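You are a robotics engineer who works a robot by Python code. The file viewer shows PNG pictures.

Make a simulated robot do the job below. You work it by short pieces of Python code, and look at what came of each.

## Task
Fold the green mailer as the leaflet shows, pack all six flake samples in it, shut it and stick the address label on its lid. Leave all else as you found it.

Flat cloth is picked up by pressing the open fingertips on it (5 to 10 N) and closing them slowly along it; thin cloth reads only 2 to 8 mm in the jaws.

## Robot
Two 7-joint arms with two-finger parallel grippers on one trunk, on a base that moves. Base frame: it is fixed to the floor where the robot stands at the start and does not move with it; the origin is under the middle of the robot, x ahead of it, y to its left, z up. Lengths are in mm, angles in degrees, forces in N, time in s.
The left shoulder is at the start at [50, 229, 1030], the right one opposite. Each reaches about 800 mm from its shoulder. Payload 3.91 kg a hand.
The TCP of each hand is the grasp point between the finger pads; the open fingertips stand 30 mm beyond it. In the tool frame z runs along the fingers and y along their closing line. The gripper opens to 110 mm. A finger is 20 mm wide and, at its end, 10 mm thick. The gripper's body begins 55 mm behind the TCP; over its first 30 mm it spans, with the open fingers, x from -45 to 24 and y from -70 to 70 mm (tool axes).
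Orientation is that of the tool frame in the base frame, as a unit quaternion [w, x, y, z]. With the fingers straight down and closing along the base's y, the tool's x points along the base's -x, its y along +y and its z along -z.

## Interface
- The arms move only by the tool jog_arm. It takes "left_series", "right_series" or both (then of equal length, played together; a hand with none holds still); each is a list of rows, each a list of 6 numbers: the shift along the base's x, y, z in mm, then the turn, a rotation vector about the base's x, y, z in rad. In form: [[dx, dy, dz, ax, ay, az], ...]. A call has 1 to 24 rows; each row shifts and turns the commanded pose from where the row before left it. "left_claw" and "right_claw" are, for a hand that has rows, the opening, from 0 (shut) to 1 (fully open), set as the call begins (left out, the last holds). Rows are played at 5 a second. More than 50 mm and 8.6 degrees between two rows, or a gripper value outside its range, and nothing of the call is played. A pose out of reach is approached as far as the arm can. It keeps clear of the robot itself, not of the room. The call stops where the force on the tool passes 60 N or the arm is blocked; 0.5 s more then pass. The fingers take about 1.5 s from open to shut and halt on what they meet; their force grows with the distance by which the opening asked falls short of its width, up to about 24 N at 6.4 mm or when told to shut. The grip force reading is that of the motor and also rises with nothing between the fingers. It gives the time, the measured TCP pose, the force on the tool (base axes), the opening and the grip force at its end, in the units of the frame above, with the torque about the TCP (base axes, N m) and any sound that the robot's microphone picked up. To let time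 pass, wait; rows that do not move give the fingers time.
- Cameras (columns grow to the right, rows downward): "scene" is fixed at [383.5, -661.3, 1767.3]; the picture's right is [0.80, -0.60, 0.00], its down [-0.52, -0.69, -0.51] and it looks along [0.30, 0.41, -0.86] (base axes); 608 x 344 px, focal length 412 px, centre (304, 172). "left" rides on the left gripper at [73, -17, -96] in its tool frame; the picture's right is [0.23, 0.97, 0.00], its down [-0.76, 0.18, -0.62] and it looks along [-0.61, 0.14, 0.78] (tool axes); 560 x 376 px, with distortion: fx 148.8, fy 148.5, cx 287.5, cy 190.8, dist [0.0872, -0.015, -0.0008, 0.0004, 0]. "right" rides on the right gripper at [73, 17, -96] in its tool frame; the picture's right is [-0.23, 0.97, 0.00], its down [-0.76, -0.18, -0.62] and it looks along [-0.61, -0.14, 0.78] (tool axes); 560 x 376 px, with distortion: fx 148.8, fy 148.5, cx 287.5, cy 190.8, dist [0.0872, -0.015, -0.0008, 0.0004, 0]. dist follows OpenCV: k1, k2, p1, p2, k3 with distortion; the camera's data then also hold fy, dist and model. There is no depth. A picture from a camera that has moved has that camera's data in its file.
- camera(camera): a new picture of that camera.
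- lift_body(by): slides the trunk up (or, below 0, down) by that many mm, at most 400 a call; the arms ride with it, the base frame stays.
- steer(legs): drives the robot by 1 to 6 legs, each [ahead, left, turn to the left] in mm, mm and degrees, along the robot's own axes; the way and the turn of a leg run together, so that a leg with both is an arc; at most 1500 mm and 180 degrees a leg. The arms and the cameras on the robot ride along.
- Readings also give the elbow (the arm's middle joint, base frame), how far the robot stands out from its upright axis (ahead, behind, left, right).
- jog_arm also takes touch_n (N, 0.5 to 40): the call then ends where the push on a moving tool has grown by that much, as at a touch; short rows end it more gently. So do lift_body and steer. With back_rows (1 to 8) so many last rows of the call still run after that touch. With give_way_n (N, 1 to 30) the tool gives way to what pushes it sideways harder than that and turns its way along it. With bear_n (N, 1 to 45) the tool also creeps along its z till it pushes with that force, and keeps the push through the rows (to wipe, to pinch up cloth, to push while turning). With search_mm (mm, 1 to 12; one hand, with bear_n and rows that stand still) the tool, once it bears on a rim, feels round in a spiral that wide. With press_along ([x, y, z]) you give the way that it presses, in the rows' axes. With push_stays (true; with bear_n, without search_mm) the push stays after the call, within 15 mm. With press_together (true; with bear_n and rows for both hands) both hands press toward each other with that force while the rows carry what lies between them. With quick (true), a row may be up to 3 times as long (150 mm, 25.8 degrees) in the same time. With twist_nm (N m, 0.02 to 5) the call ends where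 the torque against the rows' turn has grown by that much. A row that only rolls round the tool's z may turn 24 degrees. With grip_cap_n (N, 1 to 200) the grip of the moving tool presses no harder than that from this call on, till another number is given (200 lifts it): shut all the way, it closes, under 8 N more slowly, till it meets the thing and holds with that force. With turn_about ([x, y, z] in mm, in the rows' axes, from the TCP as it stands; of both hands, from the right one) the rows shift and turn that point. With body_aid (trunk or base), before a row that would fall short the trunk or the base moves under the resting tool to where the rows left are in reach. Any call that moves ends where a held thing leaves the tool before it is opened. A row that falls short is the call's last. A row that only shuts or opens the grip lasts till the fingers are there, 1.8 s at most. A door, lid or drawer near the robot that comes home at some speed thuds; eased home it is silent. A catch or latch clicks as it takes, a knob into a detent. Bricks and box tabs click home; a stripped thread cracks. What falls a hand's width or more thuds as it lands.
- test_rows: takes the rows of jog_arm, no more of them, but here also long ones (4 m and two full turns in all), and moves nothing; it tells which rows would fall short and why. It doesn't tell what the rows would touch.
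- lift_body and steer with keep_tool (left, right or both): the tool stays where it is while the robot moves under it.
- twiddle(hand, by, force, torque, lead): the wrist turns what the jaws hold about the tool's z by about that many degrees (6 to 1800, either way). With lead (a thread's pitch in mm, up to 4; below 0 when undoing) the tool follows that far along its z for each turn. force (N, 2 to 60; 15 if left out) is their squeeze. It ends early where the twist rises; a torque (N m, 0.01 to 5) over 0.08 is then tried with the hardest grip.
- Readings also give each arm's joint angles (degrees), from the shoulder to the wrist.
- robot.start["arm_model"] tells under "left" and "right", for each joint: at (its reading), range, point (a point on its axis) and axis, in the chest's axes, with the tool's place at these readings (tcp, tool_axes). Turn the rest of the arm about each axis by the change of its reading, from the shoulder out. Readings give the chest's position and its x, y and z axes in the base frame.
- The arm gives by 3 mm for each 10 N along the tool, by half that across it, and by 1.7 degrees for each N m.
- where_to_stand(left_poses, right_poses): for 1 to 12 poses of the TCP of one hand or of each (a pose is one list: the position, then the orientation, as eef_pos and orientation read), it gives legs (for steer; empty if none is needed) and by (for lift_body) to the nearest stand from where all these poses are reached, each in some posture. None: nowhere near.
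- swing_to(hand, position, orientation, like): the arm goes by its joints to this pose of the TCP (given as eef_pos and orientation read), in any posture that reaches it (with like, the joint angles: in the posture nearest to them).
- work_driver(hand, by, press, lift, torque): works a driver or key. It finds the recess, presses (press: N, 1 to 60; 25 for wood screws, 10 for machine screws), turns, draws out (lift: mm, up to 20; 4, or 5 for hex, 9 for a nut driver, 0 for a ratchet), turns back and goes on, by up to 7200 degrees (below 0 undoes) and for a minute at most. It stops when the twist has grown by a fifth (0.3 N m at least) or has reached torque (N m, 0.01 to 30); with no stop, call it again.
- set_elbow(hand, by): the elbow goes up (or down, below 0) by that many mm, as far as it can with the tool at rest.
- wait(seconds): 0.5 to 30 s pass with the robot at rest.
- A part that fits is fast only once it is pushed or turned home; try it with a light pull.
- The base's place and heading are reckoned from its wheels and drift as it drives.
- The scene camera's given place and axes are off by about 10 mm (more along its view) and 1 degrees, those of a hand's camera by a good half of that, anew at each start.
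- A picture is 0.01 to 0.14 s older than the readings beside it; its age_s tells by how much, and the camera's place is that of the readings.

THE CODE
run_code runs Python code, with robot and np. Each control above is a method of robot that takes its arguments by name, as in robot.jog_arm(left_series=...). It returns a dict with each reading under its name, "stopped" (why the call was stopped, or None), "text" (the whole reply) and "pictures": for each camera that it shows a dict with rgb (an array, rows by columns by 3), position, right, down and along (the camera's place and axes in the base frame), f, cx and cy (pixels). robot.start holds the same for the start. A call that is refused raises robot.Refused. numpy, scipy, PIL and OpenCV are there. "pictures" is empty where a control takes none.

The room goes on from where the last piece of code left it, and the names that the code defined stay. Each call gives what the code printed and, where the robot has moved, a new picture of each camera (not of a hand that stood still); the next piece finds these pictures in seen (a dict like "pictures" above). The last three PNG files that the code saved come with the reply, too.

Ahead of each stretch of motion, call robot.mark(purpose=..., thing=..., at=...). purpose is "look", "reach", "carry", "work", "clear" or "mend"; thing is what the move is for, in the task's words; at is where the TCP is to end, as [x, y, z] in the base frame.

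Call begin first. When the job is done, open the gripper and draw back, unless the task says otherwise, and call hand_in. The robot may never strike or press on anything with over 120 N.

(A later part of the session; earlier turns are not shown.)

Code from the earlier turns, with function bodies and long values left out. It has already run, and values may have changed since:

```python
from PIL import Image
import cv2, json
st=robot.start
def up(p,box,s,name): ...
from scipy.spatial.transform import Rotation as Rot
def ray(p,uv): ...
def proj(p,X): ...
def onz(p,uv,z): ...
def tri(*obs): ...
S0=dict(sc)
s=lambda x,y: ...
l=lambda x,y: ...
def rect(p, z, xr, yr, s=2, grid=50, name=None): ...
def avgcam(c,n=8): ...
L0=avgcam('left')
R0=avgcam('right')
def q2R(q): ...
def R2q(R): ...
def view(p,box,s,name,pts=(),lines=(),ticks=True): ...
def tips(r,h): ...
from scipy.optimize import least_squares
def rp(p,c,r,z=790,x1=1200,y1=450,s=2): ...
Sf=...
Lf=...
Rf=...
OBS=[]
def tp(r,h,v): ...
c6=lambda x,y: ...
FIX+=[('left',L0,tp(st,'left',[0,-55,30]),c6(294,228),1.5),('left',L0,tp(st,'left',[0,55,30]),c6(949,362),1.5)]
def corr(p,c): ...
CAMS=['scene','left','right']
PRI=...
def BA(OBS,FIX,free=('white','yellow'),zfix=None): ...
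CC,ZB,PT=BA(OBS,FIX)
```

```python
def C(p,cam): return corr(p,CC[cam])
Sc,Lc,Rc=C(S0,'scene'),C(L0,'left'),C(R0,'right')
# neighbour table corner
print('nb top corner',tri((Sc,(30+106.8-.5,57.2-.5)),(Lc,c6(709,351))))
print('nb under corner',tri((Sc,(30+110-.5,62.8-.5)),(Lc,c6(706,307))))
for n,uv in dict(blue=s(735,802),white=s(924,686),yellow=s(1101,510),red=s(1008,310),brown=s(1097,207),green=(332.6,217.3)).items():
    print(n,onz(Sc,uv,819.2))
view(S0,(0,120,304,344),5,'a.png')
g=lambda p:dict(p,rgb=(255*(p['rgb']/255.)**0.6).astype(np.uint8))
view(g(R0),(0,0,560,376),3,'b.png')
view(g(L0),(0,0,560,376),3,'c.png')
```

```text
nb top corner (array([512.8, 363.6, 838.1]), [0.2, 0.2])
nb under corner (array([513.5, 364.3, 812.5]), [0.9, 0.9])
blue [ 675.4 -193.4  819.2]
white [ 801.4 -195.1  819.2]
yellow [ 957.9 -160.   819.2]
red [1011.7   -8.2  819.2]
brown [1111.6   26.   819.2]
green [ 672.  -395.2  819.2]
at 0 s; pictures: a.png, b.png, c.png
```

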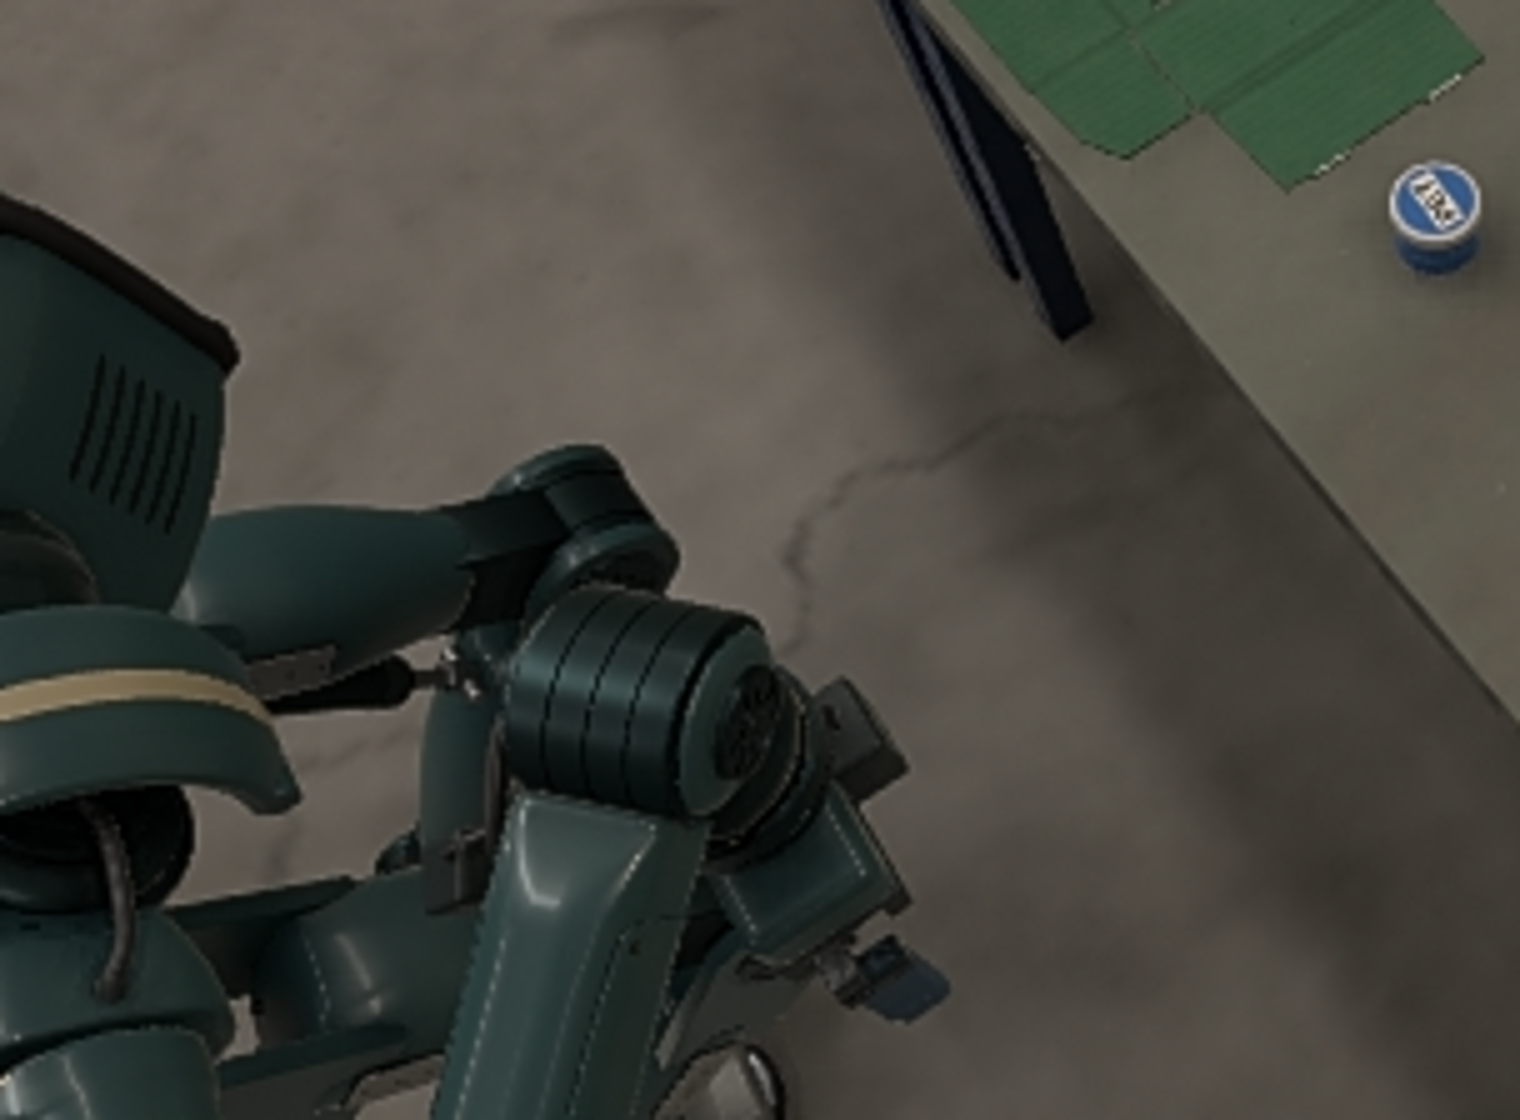

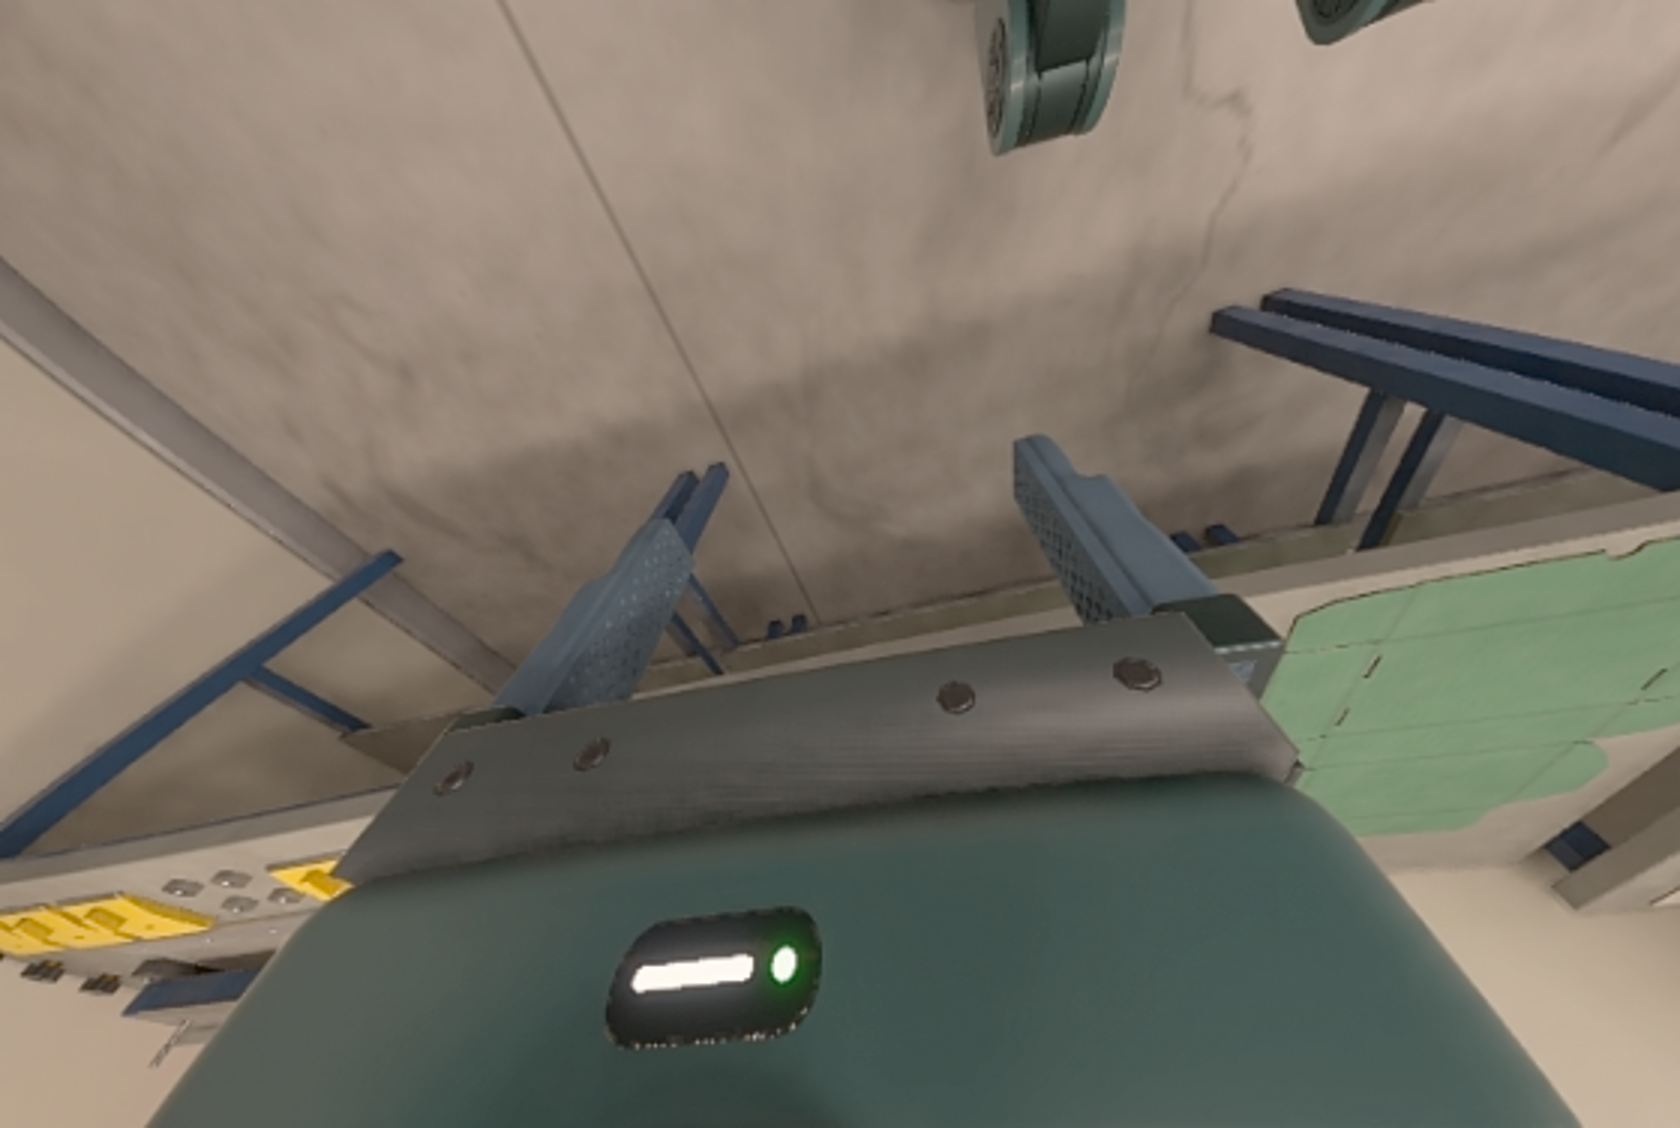

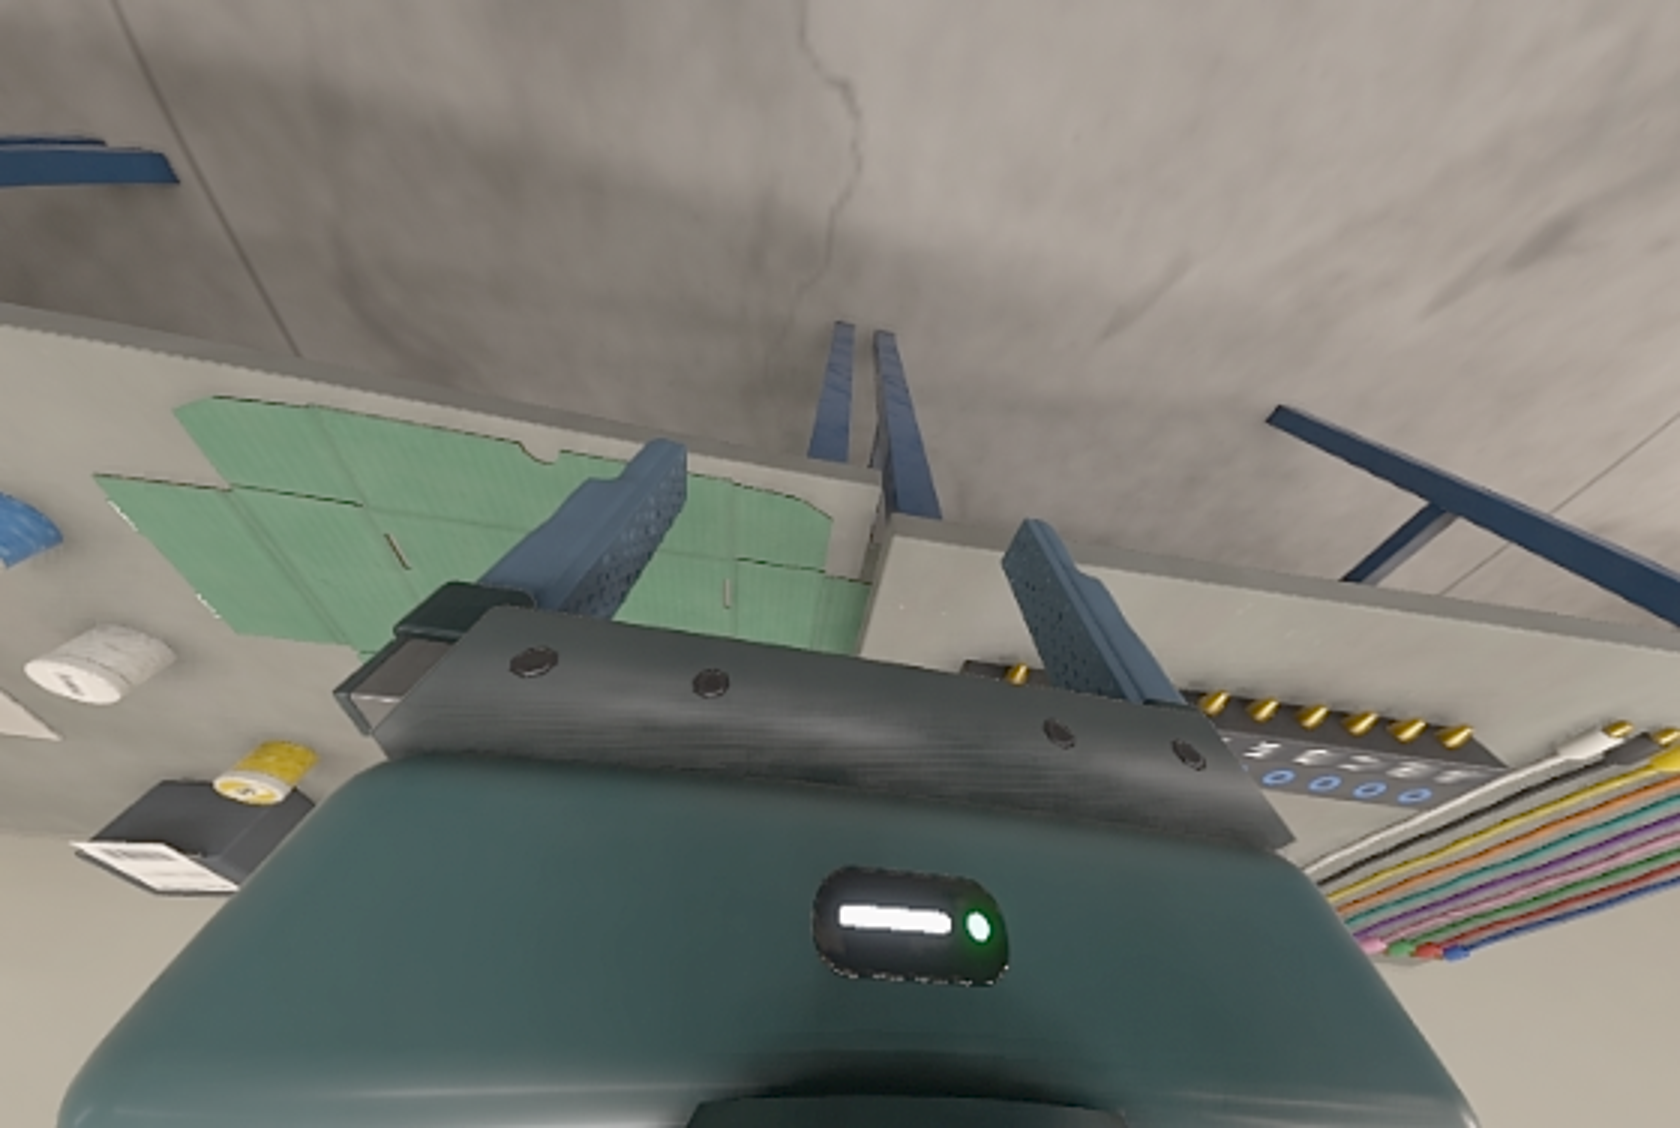

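```python
from scipy.spatial.transform import Slerp
AM=st['arm_model']
def rv(v): return Rot.from_rotvec(v).as_matrix()
def fk(h,q,chest=None):
    m=AM[h];R=np.eye(3);t=np.zeros(3);pts=[];axs=[]
    for i in range(7):
        a=np.array(m['axis'][i]);p=np.array(m['point'][i])
        pts.append(R@p+t);axs.append(R@a)
        Ri=rv(a*np.radians(q[i]-m['at'][i]));ti=p-Ri@p
        t=R@ti+t;R=R@Ri
    P=R@np.array(m['tcp'])+t;T=R@np.array(m['tool_axes']).T
    pts=np.array(pts);axs=np.array(axs)
    if chest is not None:
        c,A=chest;P=c+A@P;T=A@T;pts=c+pts@A.T;axs=axs@A.T
    return P,T,pts,axs
def ik(h,P,T,q0,chest,it=60):
    q=np.array(q0,float);lo,hi=np.array(AM[h]['range']).T;mid=(lo+hi)/2
    for k in range(it):
        p,R,pts,axs=fk(h,q,chest)
        e=np.concatenate([(P-p)/300,Rot.from_matrix(T@R.T).as_rotvec()])
        J=np.vstack([np.cross(axs,p-pts).T/300,axs.T])
        act=np.ones(7)
        for _ in range(3):
            Jw=J*act;Ji=Jw.T@np.linalg.inv(Jw@Jw.T+1e-3*np.eye(6))
            z=-0.15*((q-mid)/(hi-mid))**5*act
            dq=Ji@e+(np.eye(7)-Ji@Jw)@z*(k<it-8)
            bad=((q+np.degrees(dq)>hi)|(q+np.degrees(dq)<lo))&(act>0)&((q>hi-.5)|(q<lo+.5))
            if not bad.any():break
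            act[bad]=0
        n=np.abs(dq).max()
        if n>.3:dq*=.3/n
        q=np.clip(q+np.degrees(dq),lo,hi)
        if np.linalg.norm(e)<1e-3 and k>6:break
    p,R,pts,axs=fk(h,q,chest)
    return q,np.linalg.norm(P-p),np.degrees(np.linalg.norm(Rot.from_matrix(T@R.T).as_rotvec())),pts
def Rz(d): return rv([0,0,np.radians(d)])
def ori(z,x):
    z=np.array(z,float);z/=np.linalg.norm(z);x=np.array(x,float);x=x-z*(x@z);x/=np.linalg.norm(x)
    return np.stack([x,np.cross(z,x),z],1)
def lean(az,tilt):
    "finger direction for a hand that leans toward azimuth az by tilt from the vertical"
    a,t=np.radians(az),np.radians(tilt);return -np.array([np.cos(a)*np.sin(t),np.sin(a)*np.sin(t),np.cos(t)])
def chain(h,poses,q0,chest,n=6):
    p,R,_,_=fk(h,q0,chest);q=q0
    for name,P,T in poses:
        sl=Slerp([0,1],Rot.from_matrix([R,T]));worst=0
        for t in np.linspace(0,1,n+1)[1:]:
            q,ep,er,pts=ik(h,p+(np.array(P)-p)*t,sl(t).as_matrix(),q,chest,20);worst=max(worst,ep+3*er)
        print(f'  {name:14s}',q.round(0),'err %.0f %.0f worst %.0f'%(ep,er,worst),'elbow',pts[3].round(0),'wrist',pts[5].round(0))
        p,R=np.array(P,float),T
    return q
for bx,by,bz in[(170,70,1180),(240,70,1180)]:
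    ch=(np.array([bx,by,bz*1.]),Rz(2.8));print(bx,by,bz)
    chain('left',[('hold0',[690,170,810],ori([0,0,-1],[-1,0,0])),('hold',[635,170,810],ori([0,0,-1],[-1,0,0])),('leanL',[615,265,805],ori(lean(100,50),[-1,0,0]))],st['left_joint angles'],ch)
    chain('right',[('v',[500,30,800],ori([0,0,-1],[-1,0,0])),('camR',[500,50,800],ori(lean(180,30),[0,-1,0])),('dust',[880,30,810],ori([0,0,-1],[-1,0,0])),('dust2',[880,0,850],ori(lean(-90,50),[-1,0,0])),('dust3',[660,0,950],rv([0,-1.9,0])@ori(lean(-90,50),[-1,0,0]))],st['right_joint angles'],ch)
```

```text
170 70 1180
  hold0          [ 71.  16. -92.  67.  75. -76.  51.] err 0 0 worst 0 elbow [ 491.  381. 1078.] wrist [ 690.  170. 1000.]
  hold           [ 67.  23. -90.  84.  70. -79.  60.] err 0 0 worst 0 elbow [ 474.  415. 1065.] wrist [ 635.  170. 1000.]
  leanL          [ 36.  50. -59.  87. 108. -51.   8.] err 0 0 worst 0 elbow [ 331.  534. 1015.] wrist [590. 408. 927.]
  v              [  62.   27.  -97.  111. -121.   81.  -89.] err 0 0 worst 0 elbow [ 489. -265. 1045.] wrist [500.  30. 990.]
  camR           [  85.    5. -132.  119. -143.   77. -133.] err 0 0 worst 0 elbow [ 539. -156. 1138.] wrist [405.  50. 965.]
  dust           [  74.  -12.  -92.    2.  -92.   67. -163.] err 65 7 worst 87 elbow [ 514.  -60. 1097.] wrist [ 797.    6. 1016.]
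  dust2          [  73.   -0.  -39.    2.  -94.   73. -172.] err 60 17 worst 112 elbow [ 531. -129. 1103.] wrist [ 815. -120. 1006.]
  dust3          [  49.    3. -110.    2. -122.  -88. -158.] err 142 17 worst 273 elbow [ 460. -141.  970.] wrist [ 688. -152.  775.]
240 70 1180
  hold0          [ 70.  24. -95.  88.  71. -76.  64.] err 0 0 worst 0 elbow [ 545.  422. 1076.] wrist [ 690.  170. 1000.]
  hold           [ 65.  29. -93. 101.  66. -80.  72.] err 0 0 worst 0 elbow [ 528.  444. 1062.] wrist [ 635.  170. 1000.]
  leanL          [ 33.  61. -67. 102. 110. -40.   9.] err 0 0 worst 0 elbow [ 364.  568. 1045.] wrist [590. 408. 927.]
  v              [  60.   26. -102.  122. -126.   84.  -77.] err 0 0 worst 6 elbow [ 553. -263. 1033.] wrist [500.  30. 990.]
  camR           [  82.   -3. -135.  125. -144.   86. -121.] err 0 0 worst 0 elbow [ 603. -112. 1122.] wrist [405.  50. 965.]
  dust           [  73.   -5.  -96.   19.  -92.   73. -152.] err 26 0 worst 27 elbow [ 592.  -95. 1090.] wrist [ 855.   22. 1002.]
  dust2          [  54.   11.  -30.   37. -101.   77. -172.] err 17 5 worst 32 elbow [ 562. -195. 1016.] wrist [ 857. -149.  978.]
  dust3          [   4.   45.  -39.  114. -164.  -16. -172.] err 9 3 worst 27 elbow [ 343. -366.  955.] wrist [ 554. -155.  917.]
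at 0 s; pictures: none, as the robot has not moved
```

```python
print('knee',tri((Sc,(121,232)),(Rc,(446,0))))
for z in (400,500,600,700): print(z,onz(Sc,(135,231),z),onz(Sc,(85,228),z))
for z in (1100,1200,1300): print('head',z,onz(Sc,(47,190),z))
r=robot.test_rows(right_series=[[0,365,0,0,0,0]]+[[-20,0,0,0,0,0]]*10);print(r['text'])
r=robot.test_rows(right_series=[[50,0,-250,0,0,0],[0,365,0,0,0,0]]+[[-20,0,0,0,0,0]]*12);print(r['text'])
qd=R2q(ori([0,0,-1],[-1,0,0]))
print(robot.where_to_stand(right_poses=[[880,30,810]+qd,[500,30,800]+qd],left_poses=[[690,170,810]+qd]))
```

```text
knee (array([185. ,  74.1, 462.3]), [12.4, 12.4])
400 [209.4  96.9 400. ] [ 72.6 212.1 400. ]
500 [222.4  41.1 500. ] [ 95.6 147.8 500. ]
600 [235.3 -14.8 600. ] [118.5  83.5 600. ]
700 [248.3 -70.7 700. ] [141.5  19.2 700. ]
head 1100 [ 206.6 -127.8 1100. ]
head 1200 [ 233.6 -208.7 1200. ]
head 1300 [ 260.6 -289.5 1300. ]
right hand would fall short: row 4, 5, 6, 7, 8, 9, 10, 11 (row 4: the arm would meet the robot's body; short by 13.0 mm and 0.0 degrees; no clear posture reaches the last pose from here; it does with the base -200.0 mm ahead and 0.0 to the left; with body_aid the robot looks for a place from which the rows are in reach)
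right hand would fall short: row 9, 10, 11, 12, 13, 14 (row 9: the arm would meet the robot's body; short by 20.0 mm and 0.0 degrees; no clear posture reaches the last pose from here; it does with the base -141.0 mm ahead and 141.0 to the left; with body_aid the robot looks for a place from which the rows are in reach)
{'stopped': None, 'text': 'legs: [[300.0, 0.0, 0.0], [0.0, 0.0, 30.0]]\nby: 100.0', 'legs': [[300.0, 0.0, 0.0], [0.0, 0.0, 30.0]], 'by': 100.0, 'pictures': {}}
at 0 s; pictures: scene
```

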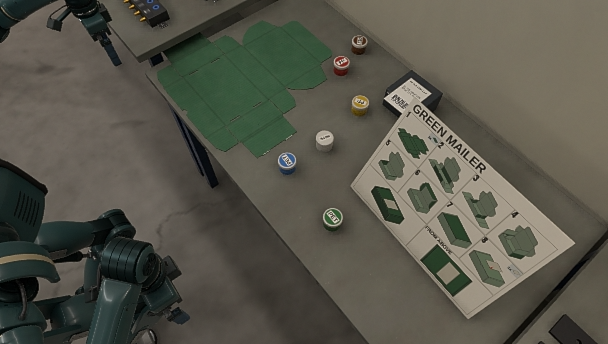

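```python
class Fr:
    def __init__(s,o,yaw): s.o=np.array(o,float);s.yaw=yaw;s.R=Rz(yaw)
    def p(s,u,v=None,z=None):
        a=np.array(u if v is None else [u,v,z],float);return s.o+a@s.R.T
    def d(s,a): return s.R@np.array(a,float)
    def inv(s,X): return (np.array(X,float)-s.o)@s.R
B=Fr([569.5,142.5,781.5],2.84)
def tipP(tip,T,off=(0,0,30)): return np.array(tip,float)-T@np.array(off,float)
for bx,by,bz in[(290,100,1130),(310,100,1150)]:
    ch=(np.array([bx,by,bz*1.]),Rz(2.8));print(bx,by,bz)
    Td=B.R@ori([0,0,-1],[-1,0,0])
    chain('left',[('hold0',B.p(120,45,30),Td),('hold',B.p(85,45,30),Td)],st['left_joint angles'],ch)
    Tm=B.R@ori([0,0,-1],[0,1,0]);Tp=B.R@ori(lean(215,28),[1,0,0]);Tv=B.R@ori(lean(180,20),[1,0,0]);Ts=rv(B.d([np.radians(50),0,0]))@Tv
    Rb=rv(B.d([0,-1.95,0]));hb=B.p(154,0,0)
    Ps=tipP(B.p(315,-140,30),Ts)
    chain('right',[('mid',B.p(-20,-200,200),Tm),('push0',tipP(B.p(-60,-85,-20),Tp),Tp),('push1',tipP(B.p(20,-85,40),Tp),Tp),('dust',tipP(B.p(315,-168,0),Tv,(0,55,30)),Tv),('dust2',Ps,Ts),('dust2.5',hb+rv(B.d([0,-1,0]))@(Ps-hb),rv(B.d([0,-1,0]))@Ts),('dust3',hb+Rb@(Ps-hb),Rb@Ts)],st['right_joint angles'],ch)
```

```text
290 100 1130
  hold0          [ 76.  28. -97. 105.  74. -80.  78.] err 0 0 worst 0 elbow [ 595.  474. 1059.] wrist [ 687.  193. 1001.]
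  hold           [ 74.  30. -97. 112.  71. -82.  84.] err 0 0 worst 0 elbow [ 589.  481. 1051.] wrist [ 652.  192. 1001.]
  mid            [ 97.  54. -86. 144. -79.  92.  -0.] err 4 0 worst 5 elbow [ 558. -357. 1157.] wrist [ 564.  -57. 1172.]
  push0          [  92.    0. -147.  144. -164.   75.  171.] err 2 0 worst 44 elbow [ 661. -101. 1127.] wrist [433.  -6. 955.]
  push1          [  63.   39.  -97.  143. -148.   82.  109.] err 0 0 worst 6 elbow [ 583. -297. 1014.] wrist [ 512.   -5. 1016.]
  dust           [  78.   19.  -97.   73. -116.   66.   62.] err 0 0 worst 0 elbow [ 646. -196. 1063.] wrist [815.  42. 988.]
  dust2          [ 57.  40. -70.  75. -73.  40.  20.] err 0 0 worst 0 elbow [ 573. -300.  999.] wrist [ 824. -144.  944.]
  dust2.5        [  18.   55.  -42.  117. -121.    2.   17.] err 0 0 worst 0 elbow [ 437. -367.  954.] wrist [ 647. -152.  942.]
  dust3          [  24.   59.  -81.  109. -139.  -64.  -23.] err 0 0 worst 0 elbow [ 440. -377.  970.] wrist [ 555. -157.  801.]
310 100 1150
  hold0          [ 72.  29. -98. 107.  70. -80.  81.] err 0 0 worst 0 elbow [ 609.  477. 1063.] wrist [ 687.  193. 1001.]
  hold           [ 70.  30. -97. 114.  67. -82.  86.] err 0 0 worst 0 elbow [ 601.  484. 1051.] wrist [ 652.  192. 1001.]
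  mid            [ 96.  53. -90. 144. -82.  90.   1.] err 18 2 worst 25 elbow [ 585. -350. 1173.] wrist [ 583.  -50. 1173.]
  push0          [  86.   -2. -147.  142. -164.   81.  170.] err 5 1 worst 52 elbow [ 677.  -90. 1111.] wrist [433.  -0. 960.]
  push1          [  62.   38. -103.  143. -155.   83.  113.] err 0 0 worst 5 elbow [ 602. -292. 1024.] wrist [ 512.   -5. 1016.]
  dust           [  76.   21.  -98.   77. -120.   65.   66.] err 0 0 worst 0 elbow [ 662. -203. 1073.] wrist [815.  42. 988.]
  dust2          [ 54.  42. -72.  79. -73.  37.  20.] err 0 0 worst 0 elbow [ 582. -309. 1013.] wrist [ 824. -144.  944.]
  dust2.5        [  13.   55.  -41.  118. -121.   -0.   14.] err 0 0 worst 0 elbow [ 440. -368.  968.] wrist [ 647. -152.  942.]
  dust3          [  22.   58.  -83.  107. -140.  -67.  -25.] err 0 0 worst 0 elbow [ 454. -374.  982.] wrist [ 555. -157.  801.]
at 0 s; pictures: none, as the robot has not moved
```

```python
LAST={'r':st}
def keep(r):
    LAST['r']=r;return r
def pose(h,r=None):
    r=r or LAST['r'];return np.array(r[h+'_eef_pos'],float),q2R(r[h+'_orientation'])
def chest(r=None):
    r=r or LAST['r'];return np.array(r['chest position'],float),np.array(r['chest axes'],float).T
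def show(r,hs=('left','right')):
    print('t',r['t'],'stopped:',r['stopped'],'| chest',r['chest position'],r.get('robot x, y, heading'))
    for h in hs:
        P,T=pose(h,r)
        print(f' {h[0]} tcp',P,'tipB',B.inv(P+30*T[:,2]),'F',r[h+'_force'],'M',r[h+'_torque'],'w',r[h+'_gripper_width'],'g',r[h+'_grasp_force'],'q',np.round(r[h+'_joint angles']).astype(int).tolist())
    ex=[l for l in r['text'].split('\n') if not any(l.startswith(k) for k in('t:','left_','right_','trunk travel','robot x','stands out','chest'))]
    if ex: print(' ',ex)
robot.mark(purpose='reach',thing='green mailer',at=[718,440,1060])
r=keep(robot.lift_body(by=100));show(r)
r=keep(robot.steer(legs=[[272,93,2.8]]));show(r);print(r['stands out'])
```

```text
t 1.8 stopped: None | chest [1.2, 0.0, 1128.6] [-2.1, 0.8, 0.0]
 l tcp [ 448.   328.7 1061.7] tipB [-112.1  192.   250.2] F [0.1, 0.1, -0.5] M [0.01, -0.02, -0.02] w 110.0 g 0.1 q [85, 59, -61, 99, 91, -115, 39]
 r tcp [ 278.  -364.  1067.1] tipB [-316.3 -491.5  255.6] F [0.0, 1.0, -0.6] M [0.02, 0.01, 0.0] w 109.9 g 0.2 q [37, 94, -10, 130, -69, 109, -138]
t 4.0 stopped: None | chest [270.7, 100.2, 1129.2] [272.9, 104.5, 2.7]
 l tcp [ 702.   451.  1062.4] tipB [147.6 301.6 250.9] F [0.5, 0.8, 0.1] M [0.02, 0.04, 0.01] w 110.0 g 0.0 q [85, 59, -61, 99, 91, -115, 39]
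 r tcp [ 564.9 -248.8 1067.9] tipB [ -23.9 -390.6  256.4] F [0.1, 0.1, -0.2] M [-0.01, -0.05, -0.02] w 109.9 g 0.0 q [37, 94, -10, 130, -69, 109, -138]
[496.0, 295.0, 556.0, 603.0]
at 4 s; pictures: scene, right, left
```

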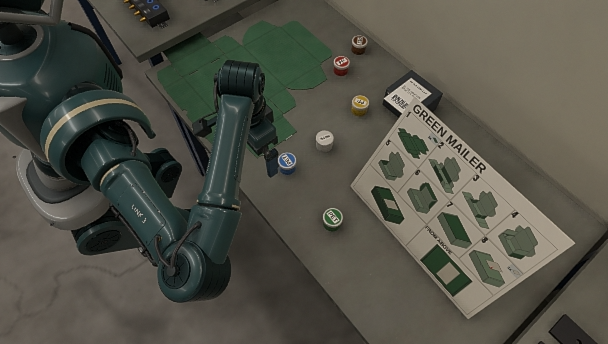

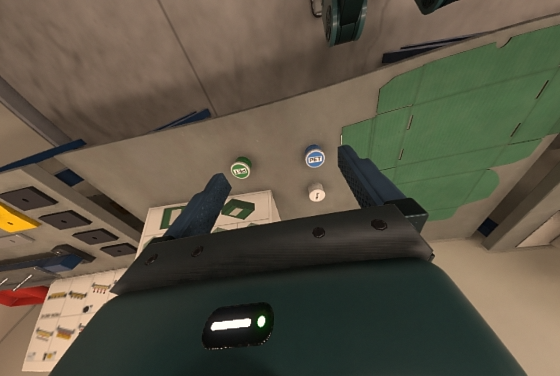

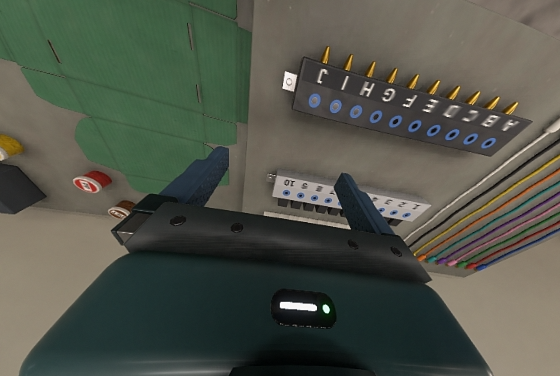

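```python
L1=avgcam('left',5);R1=avgcam('right',5);S1=avgcam('scene',5)
rect(C(L1,'left'),781.5,(500,1100),(-250,400),2.5,name='a.png')
rect(C(R1,'right'),781.5,(500,1100),(-250,400),2.5,name='b.png');
```

```text
at 4 s; pictures: a.png, b.png
```

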